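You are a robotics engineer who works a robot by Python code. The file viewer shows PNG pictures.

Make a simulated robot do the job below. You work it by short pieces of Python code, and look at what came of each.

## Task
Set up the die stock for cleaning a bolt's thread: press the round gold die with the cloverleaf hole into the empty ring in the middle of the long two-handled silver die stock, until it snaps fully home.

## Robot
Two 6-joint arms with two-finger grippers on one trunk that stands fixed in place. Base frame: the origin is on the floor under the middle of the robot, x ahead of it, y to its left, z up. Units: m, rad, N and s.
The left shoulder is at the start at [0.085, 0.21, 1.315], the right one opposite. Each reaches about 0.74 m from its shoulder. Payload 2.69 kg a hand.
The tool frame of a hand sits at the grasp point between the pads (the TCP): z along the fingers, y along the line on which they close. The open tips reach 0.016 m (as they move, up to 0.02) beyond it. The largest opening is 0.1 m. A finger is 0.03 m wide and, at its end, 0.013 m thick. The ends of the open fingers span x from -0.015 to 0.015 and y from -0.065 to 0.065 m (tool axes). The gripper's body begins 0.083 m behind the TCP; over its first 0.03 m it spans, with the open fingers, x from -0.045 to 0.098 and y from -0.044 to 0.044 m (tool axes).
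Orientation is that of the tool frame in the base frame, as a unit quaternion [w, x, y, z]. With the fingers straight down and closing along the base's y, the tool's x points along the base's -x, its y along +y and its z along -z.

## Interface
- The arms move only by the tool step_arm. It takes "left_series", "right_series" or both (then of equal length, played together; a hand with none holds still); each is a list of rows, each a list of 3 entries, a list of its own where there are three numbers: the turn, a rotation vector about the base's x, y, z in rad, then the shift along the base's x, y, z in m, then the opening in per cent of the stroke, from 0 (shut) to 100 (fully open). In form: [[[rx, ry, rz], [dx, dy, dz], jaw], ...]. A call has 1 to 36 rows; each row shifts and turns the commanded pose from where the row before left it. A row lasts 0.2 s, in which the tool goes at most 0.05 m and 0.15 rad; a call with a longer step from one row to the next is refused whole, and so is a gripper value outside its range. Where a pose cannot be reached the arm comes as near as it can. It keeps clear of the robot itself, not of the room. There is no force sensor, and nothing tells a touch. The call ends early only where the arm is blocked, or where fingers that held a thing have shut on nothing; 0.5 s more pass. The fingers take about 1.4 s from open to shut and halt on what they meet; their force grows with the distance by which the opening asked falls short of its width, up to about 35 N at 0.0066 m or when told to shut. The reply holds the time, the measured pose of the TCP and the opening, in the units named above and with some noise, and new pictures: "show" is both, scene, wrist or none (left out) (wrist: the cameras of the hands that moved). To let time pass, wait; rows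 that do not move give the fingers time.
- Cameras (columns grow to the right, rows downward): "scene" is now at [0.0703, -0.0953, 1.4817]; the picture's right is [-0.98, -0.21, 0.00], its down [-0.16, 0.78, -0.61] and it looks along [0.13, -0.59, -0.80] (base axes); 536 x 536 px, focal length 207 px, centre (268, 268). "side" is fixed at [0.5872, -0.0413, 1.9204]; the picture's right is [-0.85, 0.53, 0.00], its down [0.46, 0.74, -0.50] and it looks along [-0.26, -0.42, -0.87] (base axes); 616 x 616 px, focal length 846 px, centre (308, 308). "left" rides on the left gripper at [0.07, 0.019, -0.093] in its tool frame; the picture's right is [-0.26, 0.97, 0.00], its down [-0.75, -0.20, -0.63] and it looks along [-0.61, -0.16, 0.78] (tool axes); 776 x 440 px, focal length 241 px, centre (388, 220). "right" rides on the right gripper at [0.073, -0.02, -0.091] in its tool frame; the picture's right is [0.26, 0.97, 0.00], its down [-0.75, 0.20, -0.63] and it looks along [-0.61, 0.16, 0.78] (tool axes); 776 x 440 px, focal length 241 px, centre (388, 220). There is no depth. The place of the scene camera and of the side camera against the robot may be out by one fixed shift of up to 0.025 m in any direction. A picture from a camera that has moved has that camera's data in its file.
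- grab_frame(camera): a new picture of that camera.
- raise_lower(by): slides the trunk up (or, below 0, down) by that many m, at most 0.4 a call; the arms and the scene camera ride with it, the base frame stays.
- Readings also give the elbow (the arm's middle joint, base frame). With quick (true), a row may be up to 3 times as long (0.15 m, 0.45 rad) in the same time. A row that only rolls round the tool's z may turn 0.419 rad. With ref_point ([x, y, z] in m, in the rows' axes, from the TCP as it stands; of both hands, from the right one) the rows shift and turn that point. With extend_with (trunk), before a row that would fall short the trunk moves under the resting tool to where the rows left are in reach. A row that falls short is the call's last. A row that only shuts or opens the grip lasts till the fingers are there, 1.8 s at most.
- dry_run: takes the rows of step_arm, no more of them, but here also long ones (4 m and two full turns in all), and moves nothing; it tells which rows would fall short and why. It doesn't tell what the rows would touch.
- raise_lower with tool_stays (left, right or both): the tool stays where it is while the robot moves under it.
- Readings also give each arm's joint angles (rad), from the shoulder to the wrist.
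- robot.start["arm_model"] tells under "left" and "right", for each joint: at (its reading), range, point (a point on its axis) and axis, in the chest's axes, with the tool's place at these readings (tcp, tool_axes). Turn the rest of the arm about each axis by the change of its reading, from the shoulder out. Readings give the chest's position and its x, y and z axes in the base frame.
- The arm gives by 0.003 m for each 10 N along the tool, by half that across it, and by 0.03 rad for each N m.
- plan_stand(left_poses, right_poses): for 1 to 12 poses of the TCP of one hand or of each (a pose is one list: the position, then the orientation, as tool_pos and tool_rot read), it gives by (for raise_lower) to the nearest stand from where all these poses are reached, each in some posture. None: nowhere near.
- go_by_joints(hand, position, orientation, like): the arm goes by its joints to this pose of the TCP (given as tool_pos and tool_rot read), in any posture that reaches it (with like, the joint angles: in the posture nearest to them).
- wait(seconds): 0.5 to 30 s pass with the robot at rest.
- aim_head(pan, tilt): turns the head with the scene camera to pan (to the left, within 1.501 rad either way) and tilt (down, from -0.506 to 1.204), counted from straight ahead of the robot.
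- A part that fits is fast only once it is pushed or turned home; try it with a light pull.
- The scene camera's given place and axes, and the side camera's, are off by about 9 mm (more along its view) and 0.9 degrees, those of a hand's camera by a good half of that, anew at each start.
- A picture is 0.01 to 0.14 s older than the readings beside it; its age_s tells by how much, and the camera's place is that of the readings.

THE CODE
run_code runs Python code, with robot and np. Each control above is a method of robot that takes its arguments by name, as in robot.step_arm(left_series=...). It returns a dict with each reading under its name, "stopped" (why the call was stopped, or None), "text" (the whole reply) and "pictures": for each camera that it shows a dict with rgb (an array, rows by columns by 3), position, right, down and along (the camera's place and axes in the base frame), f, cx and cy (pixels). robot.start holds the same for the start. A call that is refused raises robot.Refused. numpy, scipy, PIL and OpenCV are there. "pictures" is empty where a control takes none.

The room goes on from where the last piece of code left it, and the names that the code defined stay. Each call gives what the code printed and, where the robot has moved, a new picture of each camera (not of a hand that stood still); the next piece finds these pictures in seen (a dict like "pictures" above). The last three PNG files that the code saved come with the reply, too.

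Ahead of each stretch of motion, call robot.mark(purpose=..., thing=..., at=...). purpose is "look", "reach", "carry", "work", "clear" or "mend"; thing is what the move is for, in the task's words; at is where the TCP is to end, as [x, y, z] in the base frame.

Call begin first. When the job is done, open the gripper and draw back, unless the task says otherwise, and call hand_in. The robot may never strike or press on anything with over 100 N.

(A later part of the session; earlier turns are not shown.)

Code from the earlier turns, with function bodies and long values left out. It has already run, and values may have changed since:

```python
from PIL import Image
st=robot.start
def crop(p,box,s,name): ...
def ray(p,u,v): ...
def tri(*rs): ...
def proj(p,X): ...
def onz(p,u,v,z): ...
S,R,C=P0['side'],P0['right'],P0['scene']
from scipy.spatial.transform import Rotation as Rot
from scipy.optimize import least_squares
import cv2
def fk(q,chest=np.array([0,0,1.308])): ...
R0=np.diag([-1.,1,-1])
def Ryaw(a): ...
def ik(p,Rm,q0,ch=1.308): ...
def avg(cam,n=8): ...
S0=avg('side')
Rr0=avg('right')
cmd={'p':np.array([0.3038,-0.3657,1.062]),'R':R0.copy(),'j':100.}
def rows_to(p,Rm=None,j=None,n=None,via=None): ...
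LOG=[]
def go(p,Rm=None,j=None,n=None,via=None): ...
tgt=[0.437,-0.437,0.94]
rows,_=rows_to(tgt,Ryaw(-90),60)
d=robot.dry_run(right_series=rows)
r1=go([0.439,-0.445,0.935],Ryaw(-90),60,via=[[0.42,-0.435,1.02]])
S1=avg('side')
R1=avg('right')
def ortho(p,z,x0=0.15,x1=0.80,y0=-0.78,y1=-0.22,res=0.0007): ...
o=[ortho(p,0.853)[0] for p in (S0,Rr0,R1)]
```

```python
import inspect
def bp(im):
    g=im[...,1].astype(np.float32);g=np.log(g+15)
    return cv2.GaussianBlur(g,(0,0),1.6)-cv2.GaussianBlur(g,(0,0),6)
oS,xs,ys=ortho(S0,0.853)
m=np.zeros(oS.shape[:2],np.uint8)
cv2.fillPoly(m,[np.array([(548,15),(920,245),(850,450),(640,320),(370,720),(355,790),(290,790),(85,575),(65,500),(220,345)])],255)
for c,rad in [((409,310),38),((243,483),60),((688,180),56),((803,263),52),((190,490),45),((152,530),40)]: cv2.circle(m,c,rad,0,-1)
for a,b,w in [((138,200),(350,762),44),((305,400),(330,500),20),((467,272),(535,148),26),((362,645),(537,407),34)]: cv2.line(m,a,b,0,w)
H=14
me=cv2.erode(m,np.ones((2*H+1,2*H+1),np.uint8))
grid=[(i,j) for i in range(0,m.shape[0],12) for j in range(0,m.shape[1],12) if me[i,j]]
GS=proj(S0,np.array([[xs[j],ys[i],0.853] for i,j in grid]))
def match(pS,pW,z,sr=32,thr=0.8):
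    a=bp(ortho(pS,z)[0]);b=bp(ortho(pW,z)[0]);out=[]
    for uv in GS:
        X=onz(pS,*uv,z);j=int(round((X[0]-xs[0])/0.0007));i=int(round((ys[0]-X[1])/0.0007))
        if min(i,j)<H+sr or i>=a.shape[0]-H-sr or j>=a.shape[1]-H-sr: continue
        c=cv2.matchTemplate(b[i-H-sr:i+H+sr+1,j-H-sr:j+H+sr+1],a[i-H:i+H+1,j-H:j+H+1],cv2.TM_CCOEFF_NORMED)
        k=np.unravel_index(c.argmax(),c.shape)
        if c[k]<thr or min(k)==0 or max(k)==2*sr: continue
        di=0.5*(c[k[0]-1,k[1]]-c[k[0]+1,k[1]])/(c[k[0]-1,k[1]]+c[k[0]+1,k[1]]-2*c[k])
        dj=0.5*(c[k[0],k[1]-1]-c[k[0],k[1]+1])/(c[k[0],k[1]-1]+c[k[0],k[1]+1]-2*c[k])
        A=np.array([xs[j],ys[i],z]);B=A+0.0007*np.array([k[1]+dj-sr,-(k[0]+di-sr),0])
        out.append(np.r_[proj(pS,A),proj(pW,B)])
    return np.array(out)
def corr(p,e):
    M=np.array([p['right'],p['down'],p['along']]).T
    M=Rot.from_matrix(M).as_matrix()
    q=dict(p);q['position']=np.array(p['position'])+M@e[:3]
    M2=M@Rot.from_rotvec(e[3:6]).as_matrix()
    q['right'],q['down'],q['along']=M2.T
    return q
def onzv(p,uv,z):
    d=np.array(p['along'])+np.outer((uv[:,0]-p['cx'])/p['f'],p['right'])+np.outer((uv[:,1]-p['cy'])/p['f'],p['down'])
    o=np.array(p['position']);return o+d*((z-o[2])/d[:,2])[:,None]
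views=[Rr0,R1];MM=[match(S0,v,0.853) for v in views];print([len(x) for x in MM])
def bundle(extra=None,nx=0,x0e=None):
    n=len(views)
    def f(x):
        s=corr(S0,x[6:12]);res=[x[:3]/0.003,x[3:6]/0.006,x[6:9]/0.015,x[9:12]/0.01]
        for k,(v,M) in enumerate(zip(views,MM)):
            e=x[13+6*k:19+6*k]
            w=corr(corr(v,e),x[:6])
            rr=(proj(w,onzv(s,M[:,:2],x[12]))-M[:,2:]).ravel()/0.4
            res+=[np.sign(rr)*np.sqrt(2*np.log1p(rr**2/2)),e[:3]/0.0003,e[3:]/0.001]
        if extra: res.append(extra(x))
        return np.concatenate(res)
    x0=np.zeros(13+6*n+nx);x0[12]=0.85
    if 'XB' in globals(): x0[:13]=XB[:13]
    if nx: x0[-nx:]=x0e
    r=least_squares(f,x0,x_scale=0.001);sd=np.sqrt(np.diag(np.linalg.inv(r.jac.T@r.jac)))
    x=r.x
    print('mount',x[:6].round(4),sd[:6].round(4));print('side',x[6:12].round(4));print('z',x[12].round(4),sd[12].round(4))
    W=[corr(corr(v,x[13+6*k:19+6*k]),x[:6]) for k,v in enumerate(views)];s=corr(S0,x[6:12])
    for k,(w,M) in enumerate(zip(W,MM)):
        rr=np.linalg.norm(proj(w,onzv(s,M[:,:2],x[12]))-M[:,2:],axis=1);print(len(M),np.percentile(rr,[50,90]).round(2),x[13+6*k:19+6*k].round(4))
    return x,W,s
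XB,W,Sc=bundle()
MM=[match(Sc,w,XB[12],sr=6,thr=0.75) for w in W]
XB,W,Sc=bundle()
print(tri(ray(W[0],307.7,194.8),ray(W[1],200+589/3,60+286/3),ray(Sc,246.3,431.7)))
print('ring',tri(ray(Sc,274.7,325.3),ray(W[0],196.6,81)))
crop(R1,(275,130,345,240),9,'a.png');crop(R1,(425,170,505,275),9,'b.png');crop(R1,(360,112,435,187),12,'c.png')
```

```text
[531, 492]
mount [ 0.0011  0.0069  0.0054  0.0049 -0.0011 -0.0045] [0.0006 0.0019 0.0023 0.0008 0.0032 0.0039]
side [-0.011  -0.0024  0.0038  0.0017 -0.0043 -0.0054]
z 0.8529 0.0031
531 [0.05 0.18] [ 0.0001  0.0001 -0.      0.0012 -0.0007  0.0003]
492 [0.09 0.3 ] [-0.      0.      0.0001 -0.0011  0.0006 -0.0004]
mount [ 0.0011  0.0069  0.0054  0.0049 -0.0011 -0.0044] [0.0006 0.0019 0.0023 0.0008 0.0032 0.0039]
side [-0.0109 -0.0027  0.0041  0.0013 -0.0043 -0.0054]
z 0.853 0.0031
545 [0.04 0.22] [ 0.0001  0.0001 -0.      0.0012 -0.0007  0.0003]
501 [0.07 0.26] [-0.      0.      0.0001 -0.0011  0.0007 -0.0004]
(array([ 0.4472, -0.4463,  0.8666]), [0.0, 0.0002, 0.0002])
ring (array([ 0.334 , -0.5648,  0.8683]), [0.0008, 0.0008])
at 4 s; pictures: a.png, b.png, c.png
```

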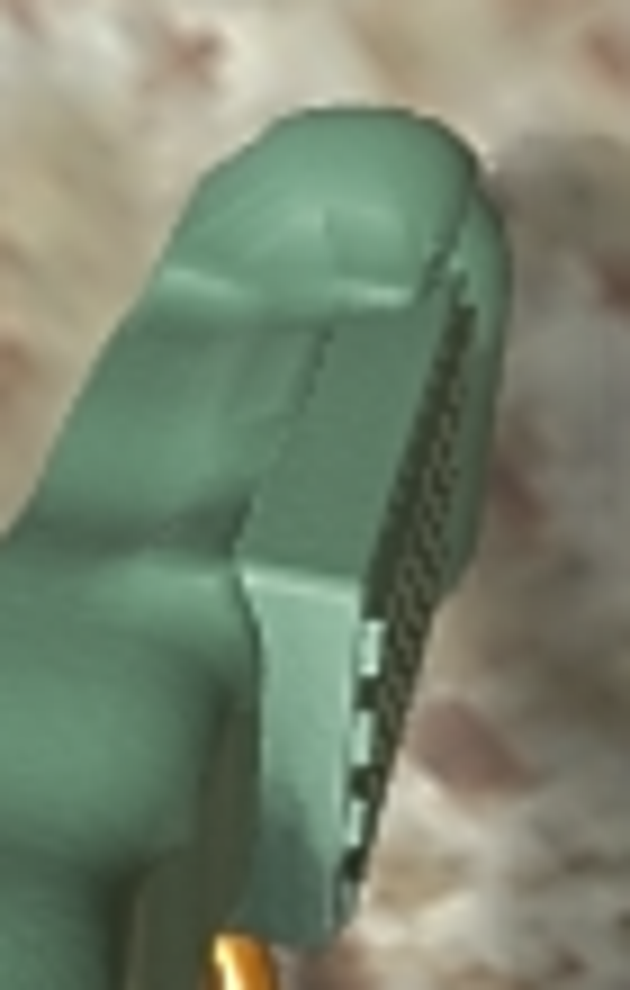

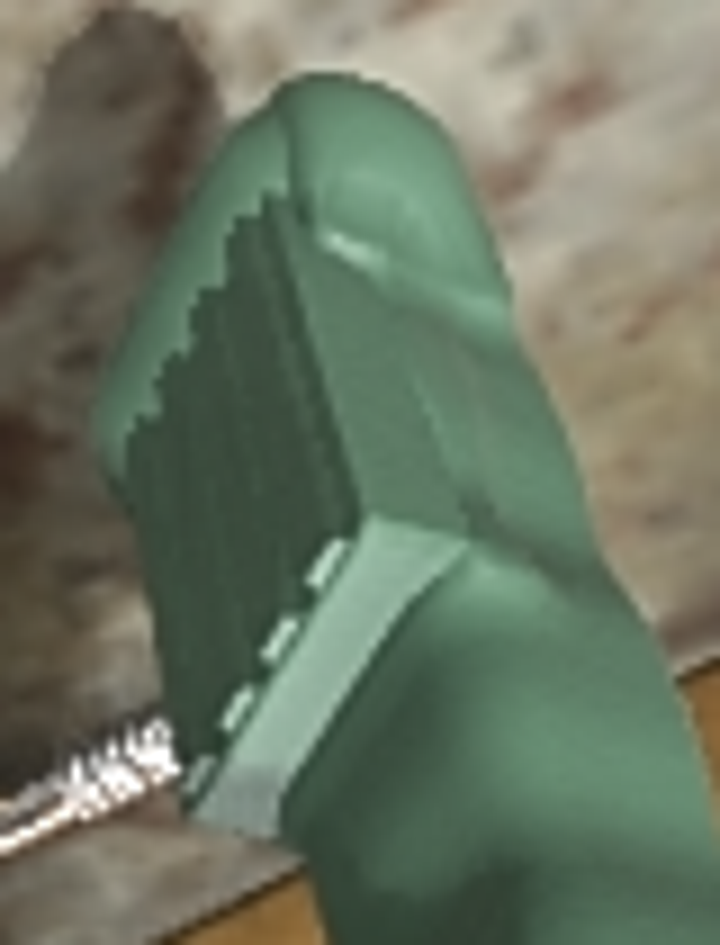

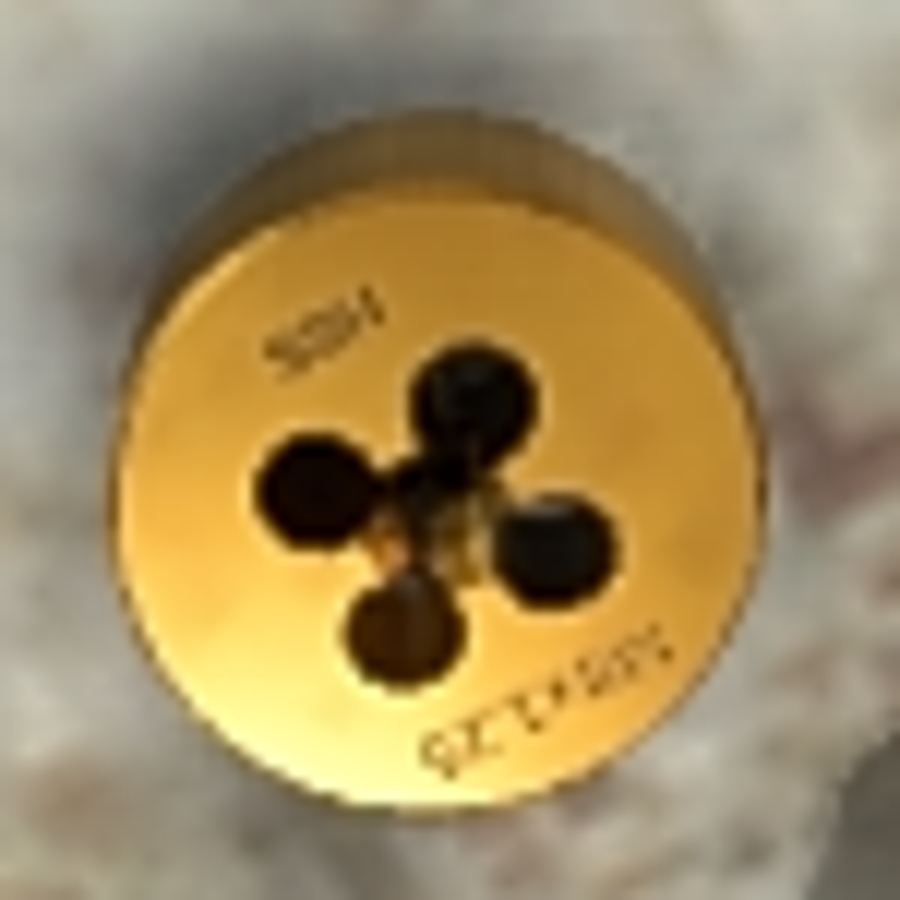

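```python
def tool(r):
    w,x,y,z=r['right_tool_rot'];return np.array(r['right_tool_pos']),Rot.from_quat([x,y,z,w]).as_matrix()
def intool(p,r):
    t,Rm=tool(r);q=dict(p);q['position']=Rm.T@(np.array(p['position'])-t)
    for k in ('right','down','along'): q[k]=Rm.T@np.array(p[k])
    return q
for p,r in ((Rr0,st),(R1,r1)):
    q=intool(p,r);print([q[k].round(4) for k in ('position','right','down','along')])
CT=corr(intool(R1,r1),XB[:6]);print(CT['position'])
def ony(p,u,v,y):
    o,d=ray(p,u,v);return (o+d*(y-o[1])/d[1]).round(4)
# same pad features on both fingers
for nm,a,b in [('rib1 top',(275+383/9,130+622/9),(425+328/9,170+538/9)),('pad corner',(275+362/9,130+582/9),(425+367/9,170+516/9)),('pad low',(275+462/9,130+270/9),(425+280/9,170+190/9))]:
    o,d=ray(CT,*a);o2,d2=ray(CT,*b);Mi=np.array([1,-1,1])
    print(nm,ony(CT,*a,-0.0304),ony(CT,*b,0.0304))
def side_rect(p,y,name):
    xx=np.arange(-0.03,0.03,0.0001);zz=np.arange(-0.03,0.03,0.0001);X,Z=np.meshgrid(xx,zz)
    uv=proj(p,np.stack([X,np.full_like(X,y),Z],-1))-0.5
    im=cv2.remap(p['rgb'],uv[...,0].astype(np.float32),uv[...,1].astype(np.float32),cv2.INTER_CUBIC)
    for k in range(0,600,50): im[k,::4]=(255,0,0) if k!=300 else (255,255,0);im[::4,k]=(255,0,0) if k!=300 else (255,255,0)
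    Image.fromarray(im).save(name)
side_rect(CT,0.0304,'a.png')
def top_rect(p,c,h=0.045,res=0.00015,circ=()):
    im=ortho(p,c[2],c[0]-h,c[0]+h,c[1]-h,c[1]+h,res)[0][:int(2*h/res)-1,:int(2*h/res)-1].copy()
    for rad in circ:
        for a in np.linspace(0,2*np.pi,90):
            cv2.circle(im,(int(round((h+rad*np.cos(a))/res)),int(round((h+rad*np.sin(a))/res))),1,(255,0,0),-1)
    return im
Image.fromarray(np.hstack([top_rect(p,[0.333,-0.564,0.870],circ=(0.0195,0.0325)) for p in (Sc,W[0],W[1])])).save('b.png')
Image.fromarray(np.hstack([top_rect(p,[0.4472,-0.4463,0.8666],h=0.03,res=0.0001,circ=(0.019,)) for p in (Sc,W[0],W[1])])).save('c.png')
```

```text
[array([ 0.0728, -0.0224, -0.0905]), array([2.592e-01, 9.658e-01, 4.000e-04]), array([-0.7495,  0.2014, -0.6308]), array([-0.6092,  0.1632,  0.776 ])]
[array([ 0.0727, -0.0191, -0.0897]), array([0.259 , 0.9659, 0.0012]), array([-0.7499,  0.2019, -0.63  ]), array([-0.6087,  0.1624,  0.7766])]
[ 0.0645345  -0.01579889 -0.08986303]
rib1 top [ 0.     -0.0304 -0.0028] [ 0.009   0.0304 -0.0144]
pad corner [ 0.0067 -0.0304 -0.0092] [ 0.012   0.0304 -0.0162]
pad low [ 0.0132 -0.0304  0.009 ] [0.0146 0.0304 0.007 ]
at 4 s; pictures: a.png, b.png, c.png
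```

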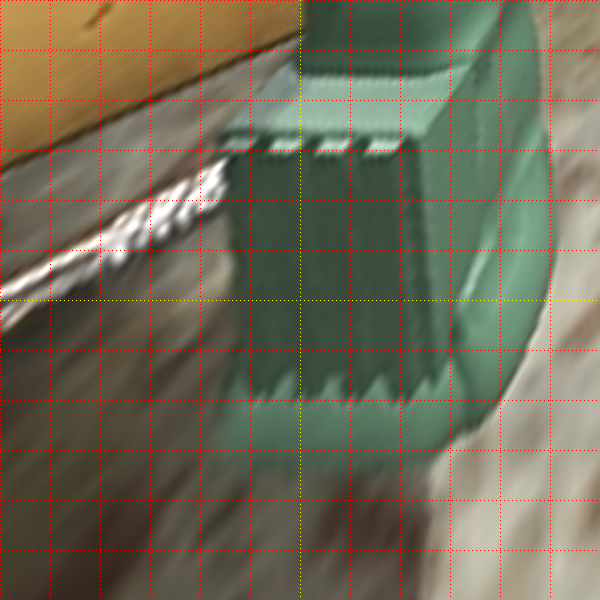

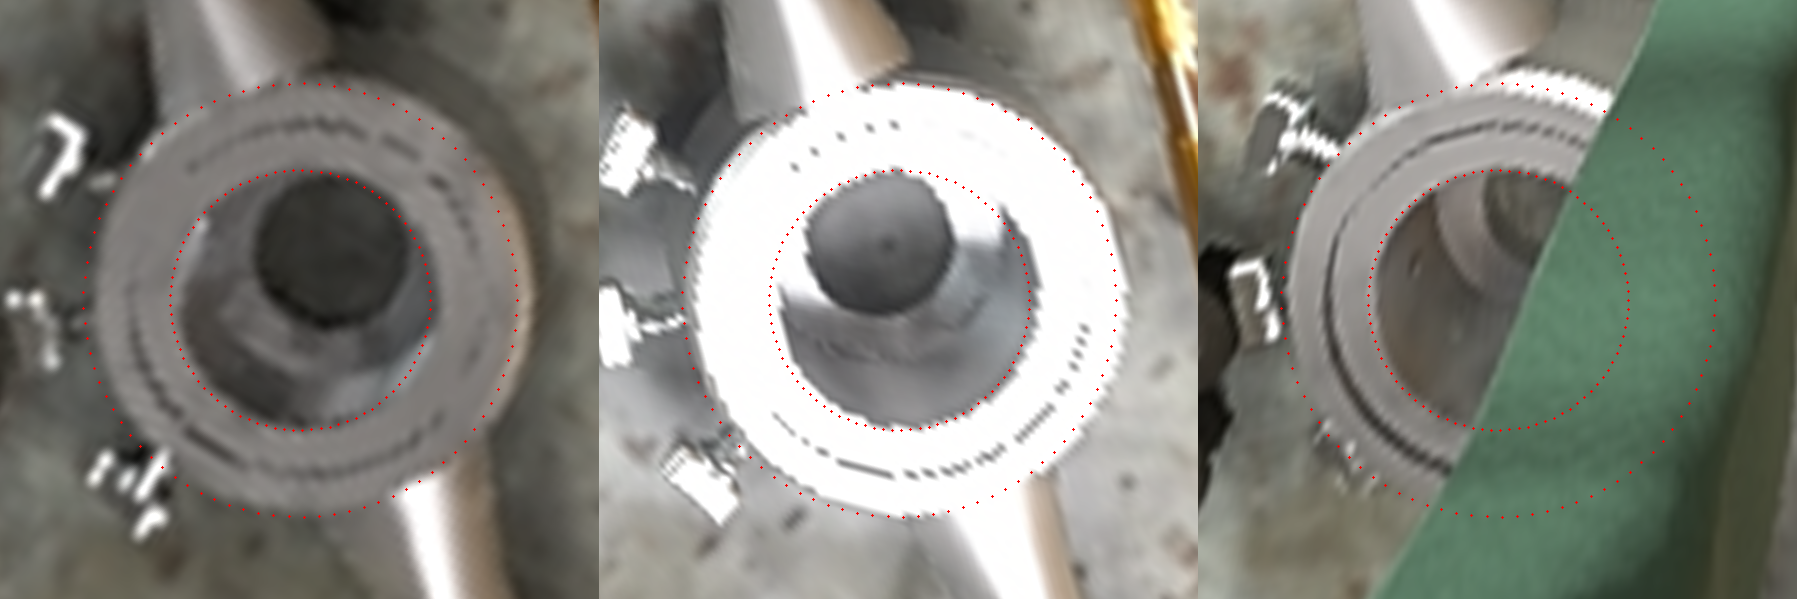

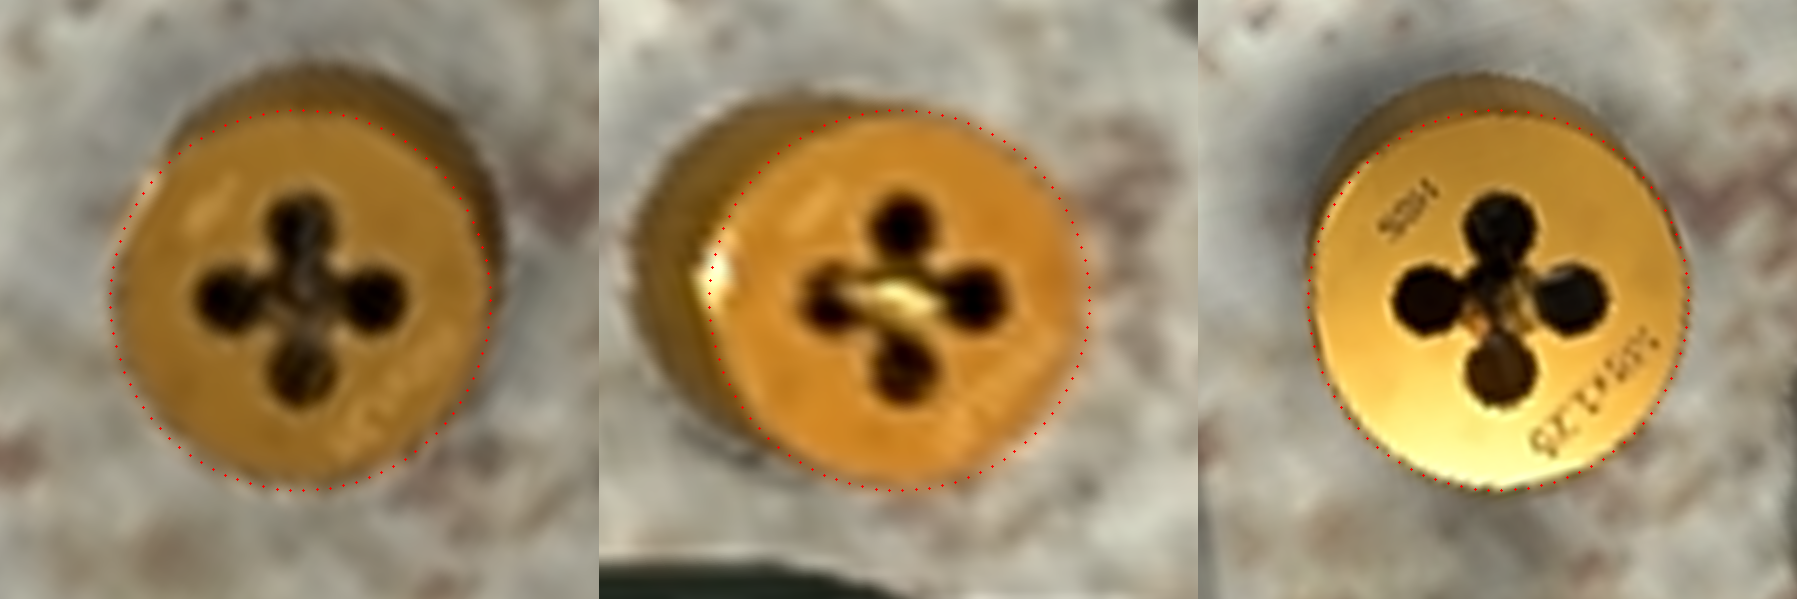

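```python
NOM=dict(position=np.array([0.073,-0.02,-0.091]),right=np.array([0.2591,0.9659,0.0005]),down=np.array([-0.7497,0.2016,-0.6304]),along=np.array([-0.609,0.1628,0.7763]))
def fromtool(p,r):
    t,Rm=tool(r);q=dict(p);q['position']=t+Rm@NOM['position']
    return q   # axes as given with the picture
views=[fromtool(Rr0,st),fromtool(R1,r1)]
XB,W,Sc=bundle()
CT=corr({**R1,**NOM},XB[:6]);print(CT['position'])
print('die',tri(ray(W[0],307.7,194.8),ray(W[1],200+589/3,60+286/3),ray(Sc,246.3,431.7)))
for nm,a,b in [('rib1 top',(275+383/9,130+622/9),(425+328/9,170+538/9)),('pad corner',(275+362/9,130+582/9),(425+367/9,170+516/9)),('pad low',(275+462/9,130+270/9),(425+280/9,170+190/9)),('pad back',(275+238/9,130+565/9),(425+470/9,170+540/9))]:
    o,d=ray(CT,*a);Mi=np.array([1,-1,1])
    print(nm,tri((o*Mi,d*Mi),ray(CT,*b)))
crop(Rr0,(225,122,305,240),8,'a.png');crop(Rr0,(455,182,535,290),8,'b.png');crop(S0,(385,350,435,425),13,'c.png')
```

```text
mount [ 0.0002  0.0061  0.0046  0.0049 -0.0015 -0.0039] [0.0006 0.0019 0.0023 0.0008 0.0032 0.0039]
side [-0.009  -0.0029  0.0085  0.0013 -0.004  -0.0049]
z 0.8554 0.0031
545 [0.04 0.22] [ 0.      0.0001 -0.      0.0012 -0.0007  0.0003]
501 [0.07 0.26] [-0.     -0.      0.0001 -0.0011  0.0007 -0.0004]
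[ 0.06563617 -0.01785764 -0.09129858]
die (array([ 0.445 , -0.4449,  0.869 ]), [0.0, 0.0002, 0.0002])
rib1 top (array([ 0.0065,  0.0313, -0.0112]), [0.0001, 0.0001])
pad corner (array([ 0.0085,  0.0323, -0.0115]), [0.0001, 0.0001])
pad low (array([0.0096, 0.0338, 0.0168]), [0.0002, 0.0002])
pad back (array([ 0.0088,  0.0373, -0.0124]), [0.0003, 0.0003])
at 4 s; pictures: a.png, b.png, c.png
```

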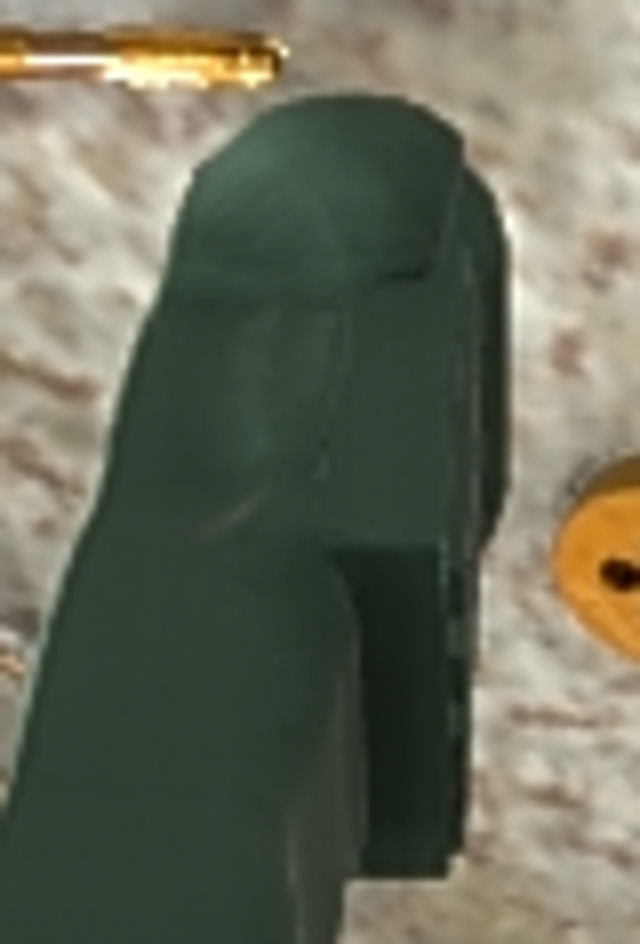

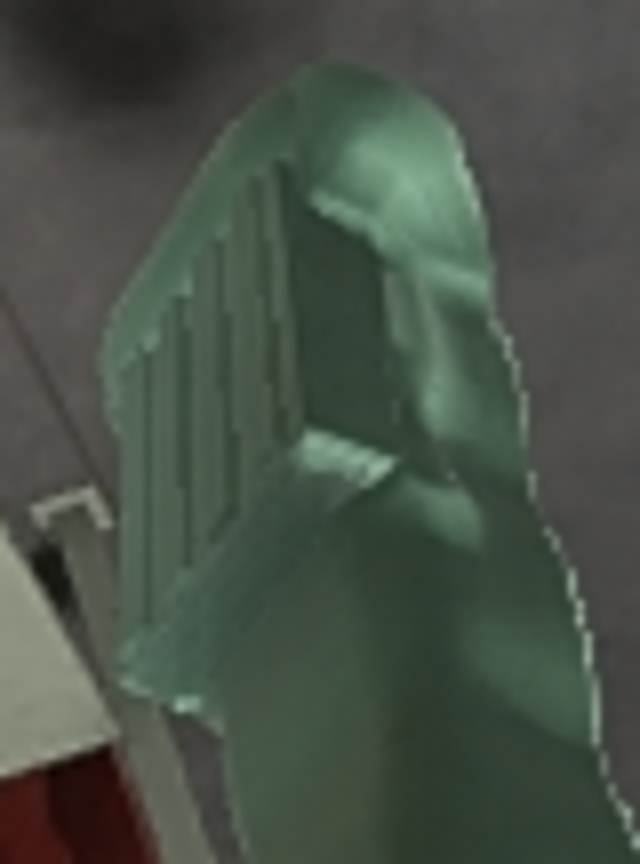

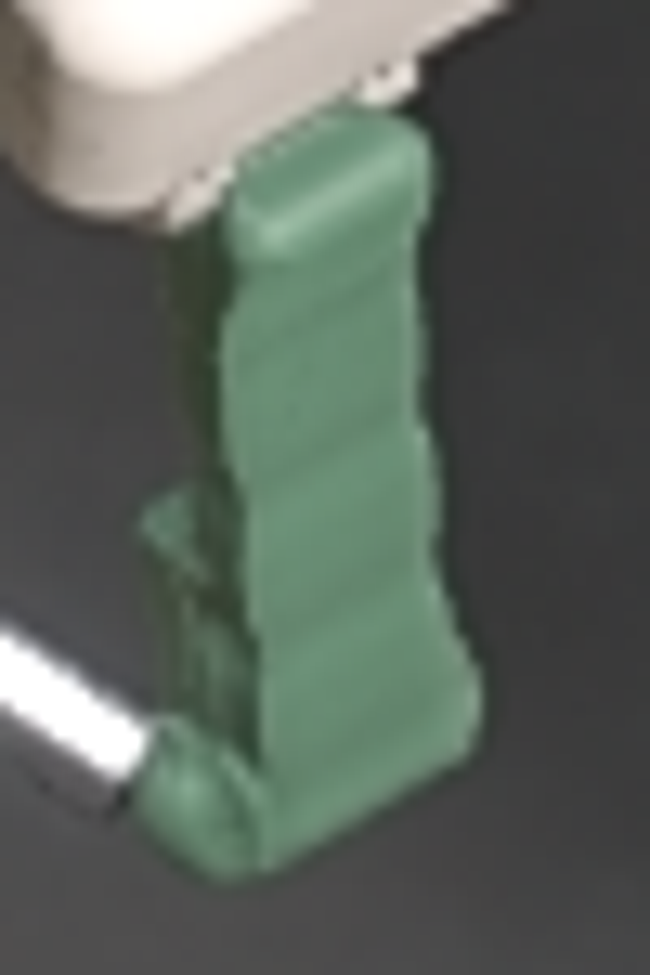

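```python
def tang(p,pts):
    out=[]
    for u,v in pts:
        o,d=ray(p,u,v);out.append(np.arctan2(d[1],d[2]))
    return np.array(out)
def cap(p,L,Rr,rho):
    aL=tang(p,L);aR=tang(p,Rr);o=p['position']
    a=-aL.mean();b=aR.mean()
    # centre lies rho outward of each tangent line (left mirrored)
    A=np.array([[np.cos(a),-np.sin(a)],[np.cos(b),-np.sin(b)]])
    rhs=np.array([A[0]@[-o[1],o[2]]+rho,A[1]@[o[1],o[2]]+rho])
    c=np.linalg.solve(A,rhs);return np.degrees(aL).round(2),np.degrees(aR).round(2),c.round(4),'inner',round(c[0]-rho,4),'tip',round(c[1]+rho,4)
for rho in (0.005,0.0065,0.0075):
    print(100,cap(CT,[(225+509/8,122+280/8),(225+509/8,122+470/8)],[(455+200/8,182+178/8),(455+130/8,182+290/8)],rho))
    print(60,cap(CT,[(275+510/9,130+290/9),(275+483/9,130+520/9)],[(425+203/9,170+178/9),(425+112/9,170+365/9)],rho))
# side camera: outer tangent of the tip bar, start and now
for nm,r,pts,yc in (('start',st,[(385+290/13,350+862/13),(385+440/13,350+775/13)],0.0585),('now',r1,[(190+275/8,350+734/8),(190+315/8,350+718/8)],0.038)):
    q=intool(Sc,r);a=tang(q,pts);o=q['position']
    n=np.array([np.cos(a.mean()),-np.sin(a.mean())])
    print(nm,np.degrees(a),n,'n.p=',n@o[1:])
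```

```text
100 (array([-17.19, -17.12]), array([32.09, 32.08]), array([0.0571, 0.0188]), 'inner', np.float64(0.0521), 'tip', np.float64(0.0238))
60 (array([-7.03, -6.92]), array([23.48, 23.53]), array([0.0367, 0.0217]), 'inner', np.float64(0.0317), 'tip', np.float64(0.0267))
100 (array([-17.19, -17.12]), array([32.09, 32.08]), array([0.0585, 0.0182]), 'inner', np.float64(0.052), 'tip', np.float64(0.0247))
60 (array([-7.03, -6.92]), array([23.48, 23.53]), array([0.0382, 0.0213]), 'inner', np.float64(0.0317), 'tip', np.float64(0.0278))
100 (array([-17.19, -17.12]), array([32.09, 32.08]), array([0.0594, 0.0178]), 'inner', np.float64(0.0519), 'tip', np.float64(0.0253))
60 (array([-7.03, -6.92]), array([23.48, 23.53]), array([0.0391, 0.021 ]), 'inner', np.float64(0.0316), 'tip', np.float64(0.0285))
start [-16.0028894 -15.9911873] [0.96127594 0.27558767] n.p= 0.0664889641670112
now [-6.31558362 -6.68996079] [0.99356638 0.11325129] n.p= 0.04028788308452834
at 4 s; pictures: none, as the robot has not moved
```

```python
robot.mark(purpose='reach',thing='round gold die',at=[0.4453,-0.4449,0.8825])
r2=go([0.4453,-0.4449,0.8825],j=50,n=5,via=[[0.4453,-0.4449,0.91]])
S2=avg('side');R2=avg('right')
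views.append(fromtool(R2,r2));MM.append(match(Sc,corr(views[-1],XB[:6]),XB[12],sr=10,thr=0.75))
def ex(x):
    c=corr({**R1,**NOM},x[:6])['position'];return np.array([(c[1]+0.01714)/0.0002,(c[0]-0.0654)/0.0005])
XB,W,Sc=bundle(ex)
CT=corr({**R1,**NOM},XB[:6]);print(CT['position'])
print('die',tri(ray(W[0],307.7,194.8),ray(W[1],200+589/3,60+286/3),ray(Sc,246.3,431.7)))
crop(R2,(280,100,500,280),5,'a.png');crop(S2,(200,385,300,475),9,'b.png')
```

```text
stopped None cmd [ 0.4453 -0.4449  0.8825] pos [0.4469, -0.4445, 0.8818] [0.0, 0.707, 0.707, -0.001] 0.049 [0.457, 0.759, 0.0, 0.815, -2.433, 1.44, -1.939] [-0.0002, -0.0002, 1.308]
mount [ 0.0008  0.0061  0.0049  0.0048 -0.0027 -0.0026] [0.0002 0.0019 0.0023 0.0006 0.0018 0.0023]
side [-0.0103 -0.0026  0.0045  0.0013 -0.0028 -0.0029]
z 0.854 0.003
545 [0.05 0.22] [ 0.      0.0001 -0.0001  0.0012 -0.001   0.0007]
501 [0.08 0.26] [ 0.0001 -0.0004  0.0003 -0.0009  0.0005  0.0001]
448 [0.13 0.42] [-0.0001  0.0003 -0.0002 -0.0002  0.0005 -0.0009]
[ 0.06562855 -0.01714508 -0.09107562]
die (array([ 0.4458, -0.445 ,  0.8676]), [0.0, 0.0002, 0.0002])
at 5 s; pictures: scene, right, side, a.png, b.png
```

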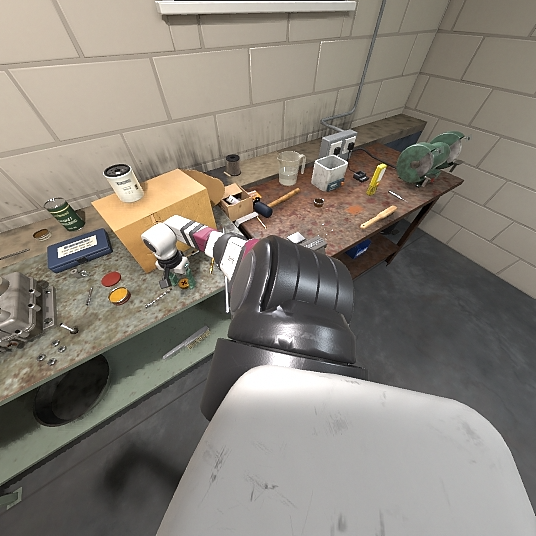

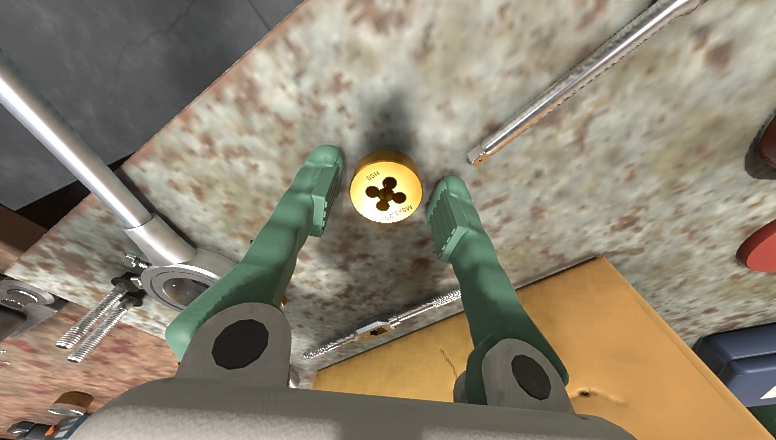

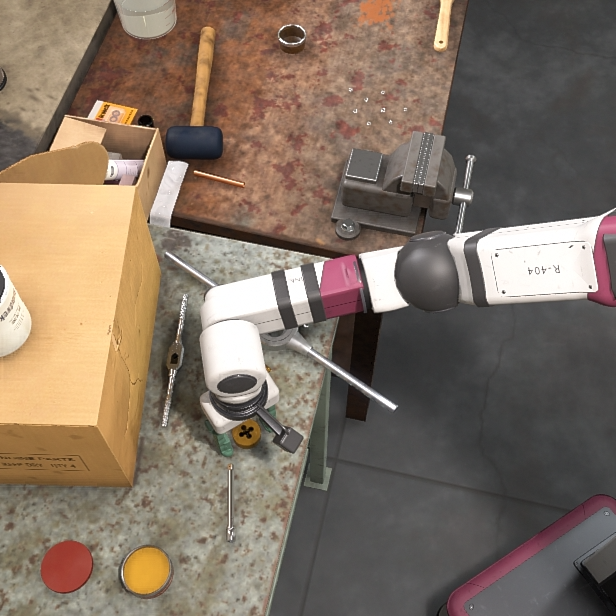

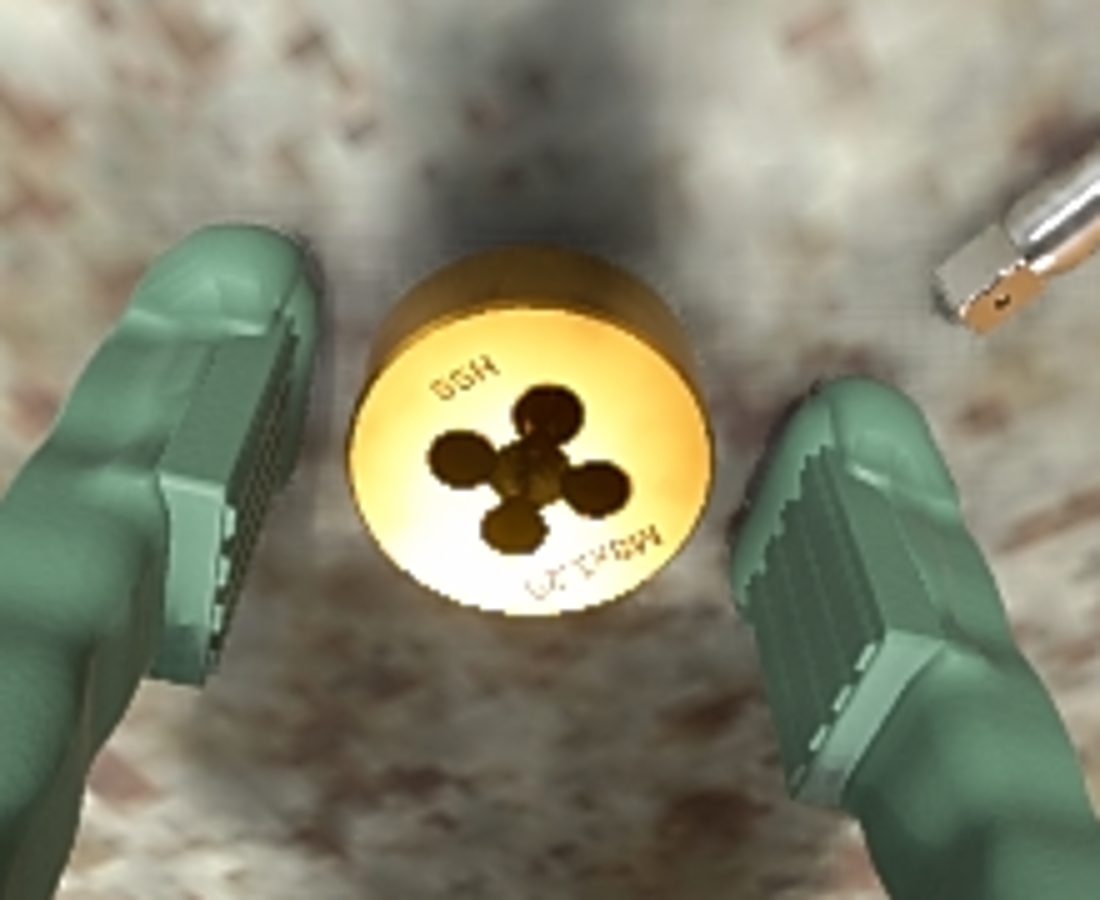

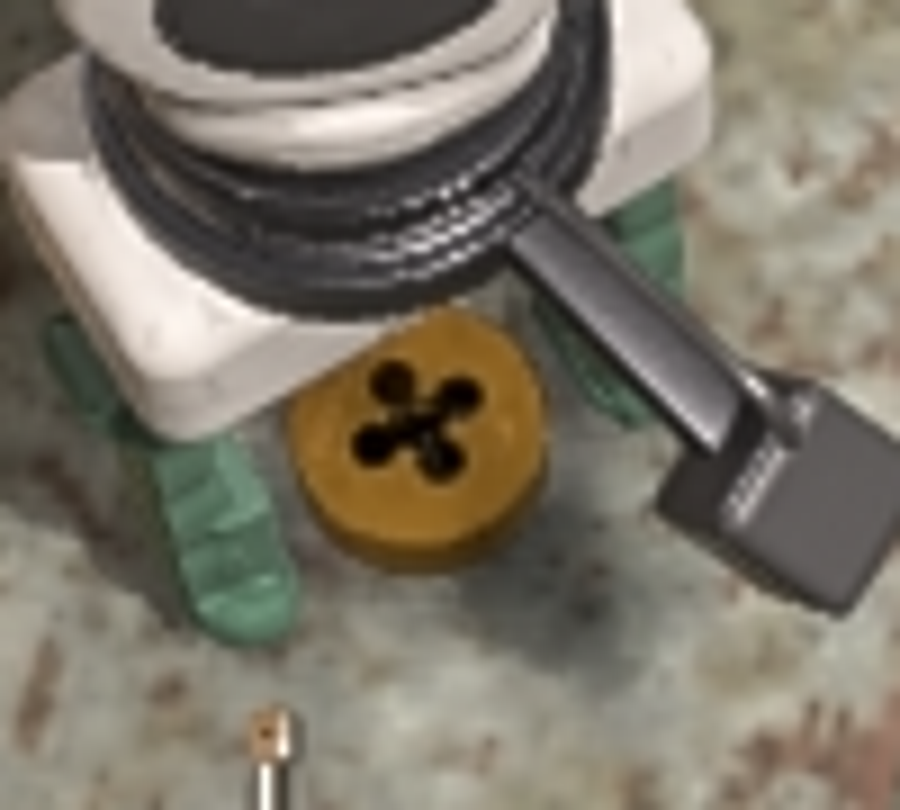

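```python
from scipy.ndimage import map_coordinates
def samp(p,X,ch=None):
    uv=proj(p,X)-0.5
    im=p['rgbf']
    return np.stack([map_coordinates(im[...,c],[uv[...,1],uv[...,0]],order=3,mode='nearest') for c in range(3)],-1)
def edges(p,c,r0,dr,angs,fn,Rm=np.eye(3)):
    rr=np.linspace(r0-dr,r0+dr,61);a=np.radians(np.array(angs,float))
    D=np.stack([np.cos(a),np.sin(a),0*a],-1)@Rm.T
    X=np.array(c)+D[:,None,:]*rr[None,:,None]
    g=np.gradient(fn(samp(p,X)),axis=1)
    k=g.argmax(1)
    return proj(p,X[np.arange(len(a)),k]),g.max(1)
def fitc(xy):
    r=least_squares(lambda x:(np.linalg.norm(xy-x[:2],axis=1)-x[2])*1e4,np.r_[xy.mean(0),0.019],loss='soft_l1')
    return r.x.round(5),round(float(np.median(abs(r.fun))/10),3)
gold=lambda v:-(v[...,0]-v[...,2])
bright=lambda v:-v[...,0]
zb=XB[12]
c=onz(W[2],280+530/5,100+473/5,0.8676);print('die top centre',c)
uv,_=edges(W[2],c,0.0187,0.001,range(0,360,4),bright);print('top',fitc(onzv(W[2],uv,0.8676)[:,:2]))
uv,_=edges(W[2],[c[0],c[1],zb],0.019,0.0015,range(35,175,3),gold);xy=onzv(W[2],uv,zb)[:,:2];print('bottom',fitc(xy),np.linalg.norm(xy-c[:2],axis=1).round(4)[::4])
print('holes',[onz(W[2],280+u/5,100+v/5,0.8676).round(4) for u,v in [(549,414),(462,459),(514,527),(597,489)]])
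print(tri(ray(W[0],307.7,194.8),ray(W[1],200+589/3,60+286/3),ray(W[2],280+530/5,100+473/5)))
t,Rm=tool(r2);print('die in tool',Rm.T@(c-t))
for rho in (0.005,0.0065):
    print(100,cap(CT,[(225+509/8,122+280/8),(225+509/8,122+470/8)],[(455+200/8,182+178/8),(455+130/8,182+290/8)],rho))
    print(60,cap(CT,[(275+510/9,130+290/9),(275+483/9,130+520/9)],[(425+203/9,170+178/9),(425+112/9,170+365/9)],rho))
Image.fromarray(np.hstack([top_rect(p,c,h=0.05,res=0.00012,circ=(0.019,)) for p in ({**Sc,'rgb':S2['rgb']},W[2])])).save('a.png')
```

```text
die top centre [ 0.44579376 -0.44477951  0.8676    ]
top (array([ 0.44591, -0.44509,  0.01858]), 0.055)
bottom (array([ 0.44593, -0.44494,  0.01896]), 0.047) [0.0175 0.0189 0.0189 0.0188 0.0188 0.0187 0.0188 0.0187 0.0187 0.0188
 0.0188 0.0188]
holes [array([ 0.4459, -0.4376,  0.8676]), array([ 0.4386, -0.4449,  0.8676]), array([ 0.4459, -0.4518,  0.8676]), array([ 0.4531, -0.4449,  0.8676])]
(array([ 0.4458, -0.4449,  0.8674]), [0.0001, 0.0001, 0.0])
die in tool [-0.00025942 -0.00108616  0.01420193]
100 (array([-17.25, -17.19]), array([32.04, 32.03]), array([0.0554, 0.0154]), 'inner', np.float64(0.0504), 'tip', np.float64(0.0204))
60 (array([-7.09, -6.99]), array([23.43, 23.47]), array([0.0357, 0.0181]), 'inner', np.float64(0.0307), 'tip', np.float64(0.0231))
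100 (array([-17.25, -17.19]), array([32.04, 32.03]), array([0.0568, 0.0148]), 'inner', np.float64(0.0503), 'tip', np.float64(0.0213))
60 (array([-7.09, -6.99]), array([23.43, 23.47]), array([0.0371, 0.0177]), 'inner', np.float64(0.0306), 'tip', np.float64(0.0242))
at 5 s; pictures: a.png
```

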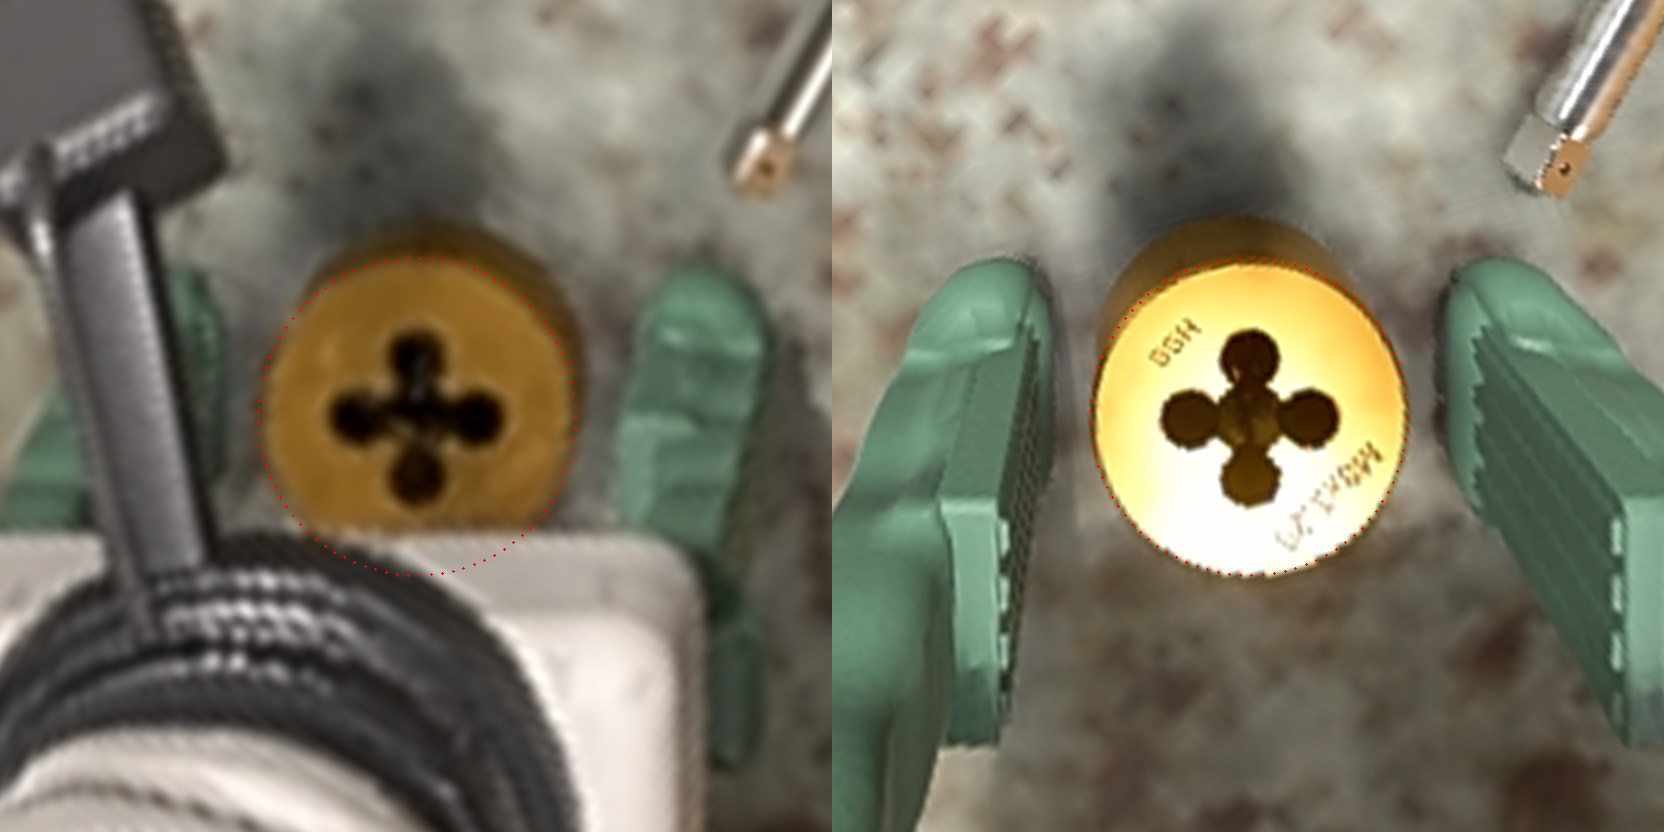

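```python
def grip(j):
    r=robot.step_arm(right_series=[[[0,0,0],[0,0,0],j]]);cmd['j']=j
    print('stopped',r['stopped'],'pos',r['right_tool_pos'],r['right_tool_rot'],r['right_opening']);LOG.append(r);return r
r3=grip(30)
R3=avg('right');S3=avg('side')
crop(R3,(280,100,500,280),5,'a.png')
lum=lambda v:v.mean(-1)
rc=np.array([0.3328,-0.5628,0.871])
for it in range(3):
    E=[(Sc,edges(Sc,rc,0.0193,0.0018,list(range(10,110,4))+list(range(190,270,4)),lum)[0]),(W[0],edges(W[0],rc,0.0193,0.0018,list(range(85,140,4))+list(range(190,390,4)),lum)[0]),(W[1],edges(W[1],rc,0.0193,0.0018,list(range(70,95,3))+list(range(130,230,3)),lum)[0]),(W[2],edges(W[2],rc,0.0193,0.0018,list(range(110,220,3)),lum)[0])]
    f=lambda x:np.concatenate([(np.linalg.norm(onzv(p,uv,x[2])[:,:2]-x[:2],axis=1)-x[3])*1e4 for p,uv in E])
    r=least_squares(f,np.r_[rc,0.0193],loss='soft_l1',x_scale=0.001);rc=r.x[:3];print(r.x.round(5),np.median(abs(r.fun))/10)
for p,uv in E: print(fitc(onzv(p,uv,rc[2])[:,:2]))
Image.fromarray(np.vstack([np.hstack([top_rect(p,rc,circ=(0.0193,0.0325)) for p in ps]) for ps in ((Sc,W[0]),(W[1],W[2]))])).save('b.png')
```

```text
stopped None pos [0.447, -0.4448, 0.8814] [0.0, 0.707, 0.707, -0.001] 0.0376
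[ 0.33257 -0.56156  0.8713   0.01954] 0.18584705677065355
[ 0.33256 -0.56154  0.87131  0.01953] 0.16737138869284476
[ 0.33256 -0.56154  0.87131  0.01953] 0.1740342388177156
(array([ 0.33271, -0.56179,  0.01954]), 0.142)
(array([ 0.33267, -0.56157,  0.01947]), 0.169)
(array([ 0.33266, -0.56167,  0.01976]), 0.111)
(array([ 0.33233, -0.56125,  0.01925]), 0.081)
at 7 s; pictures: scene, right, side, a.png, b.png
```

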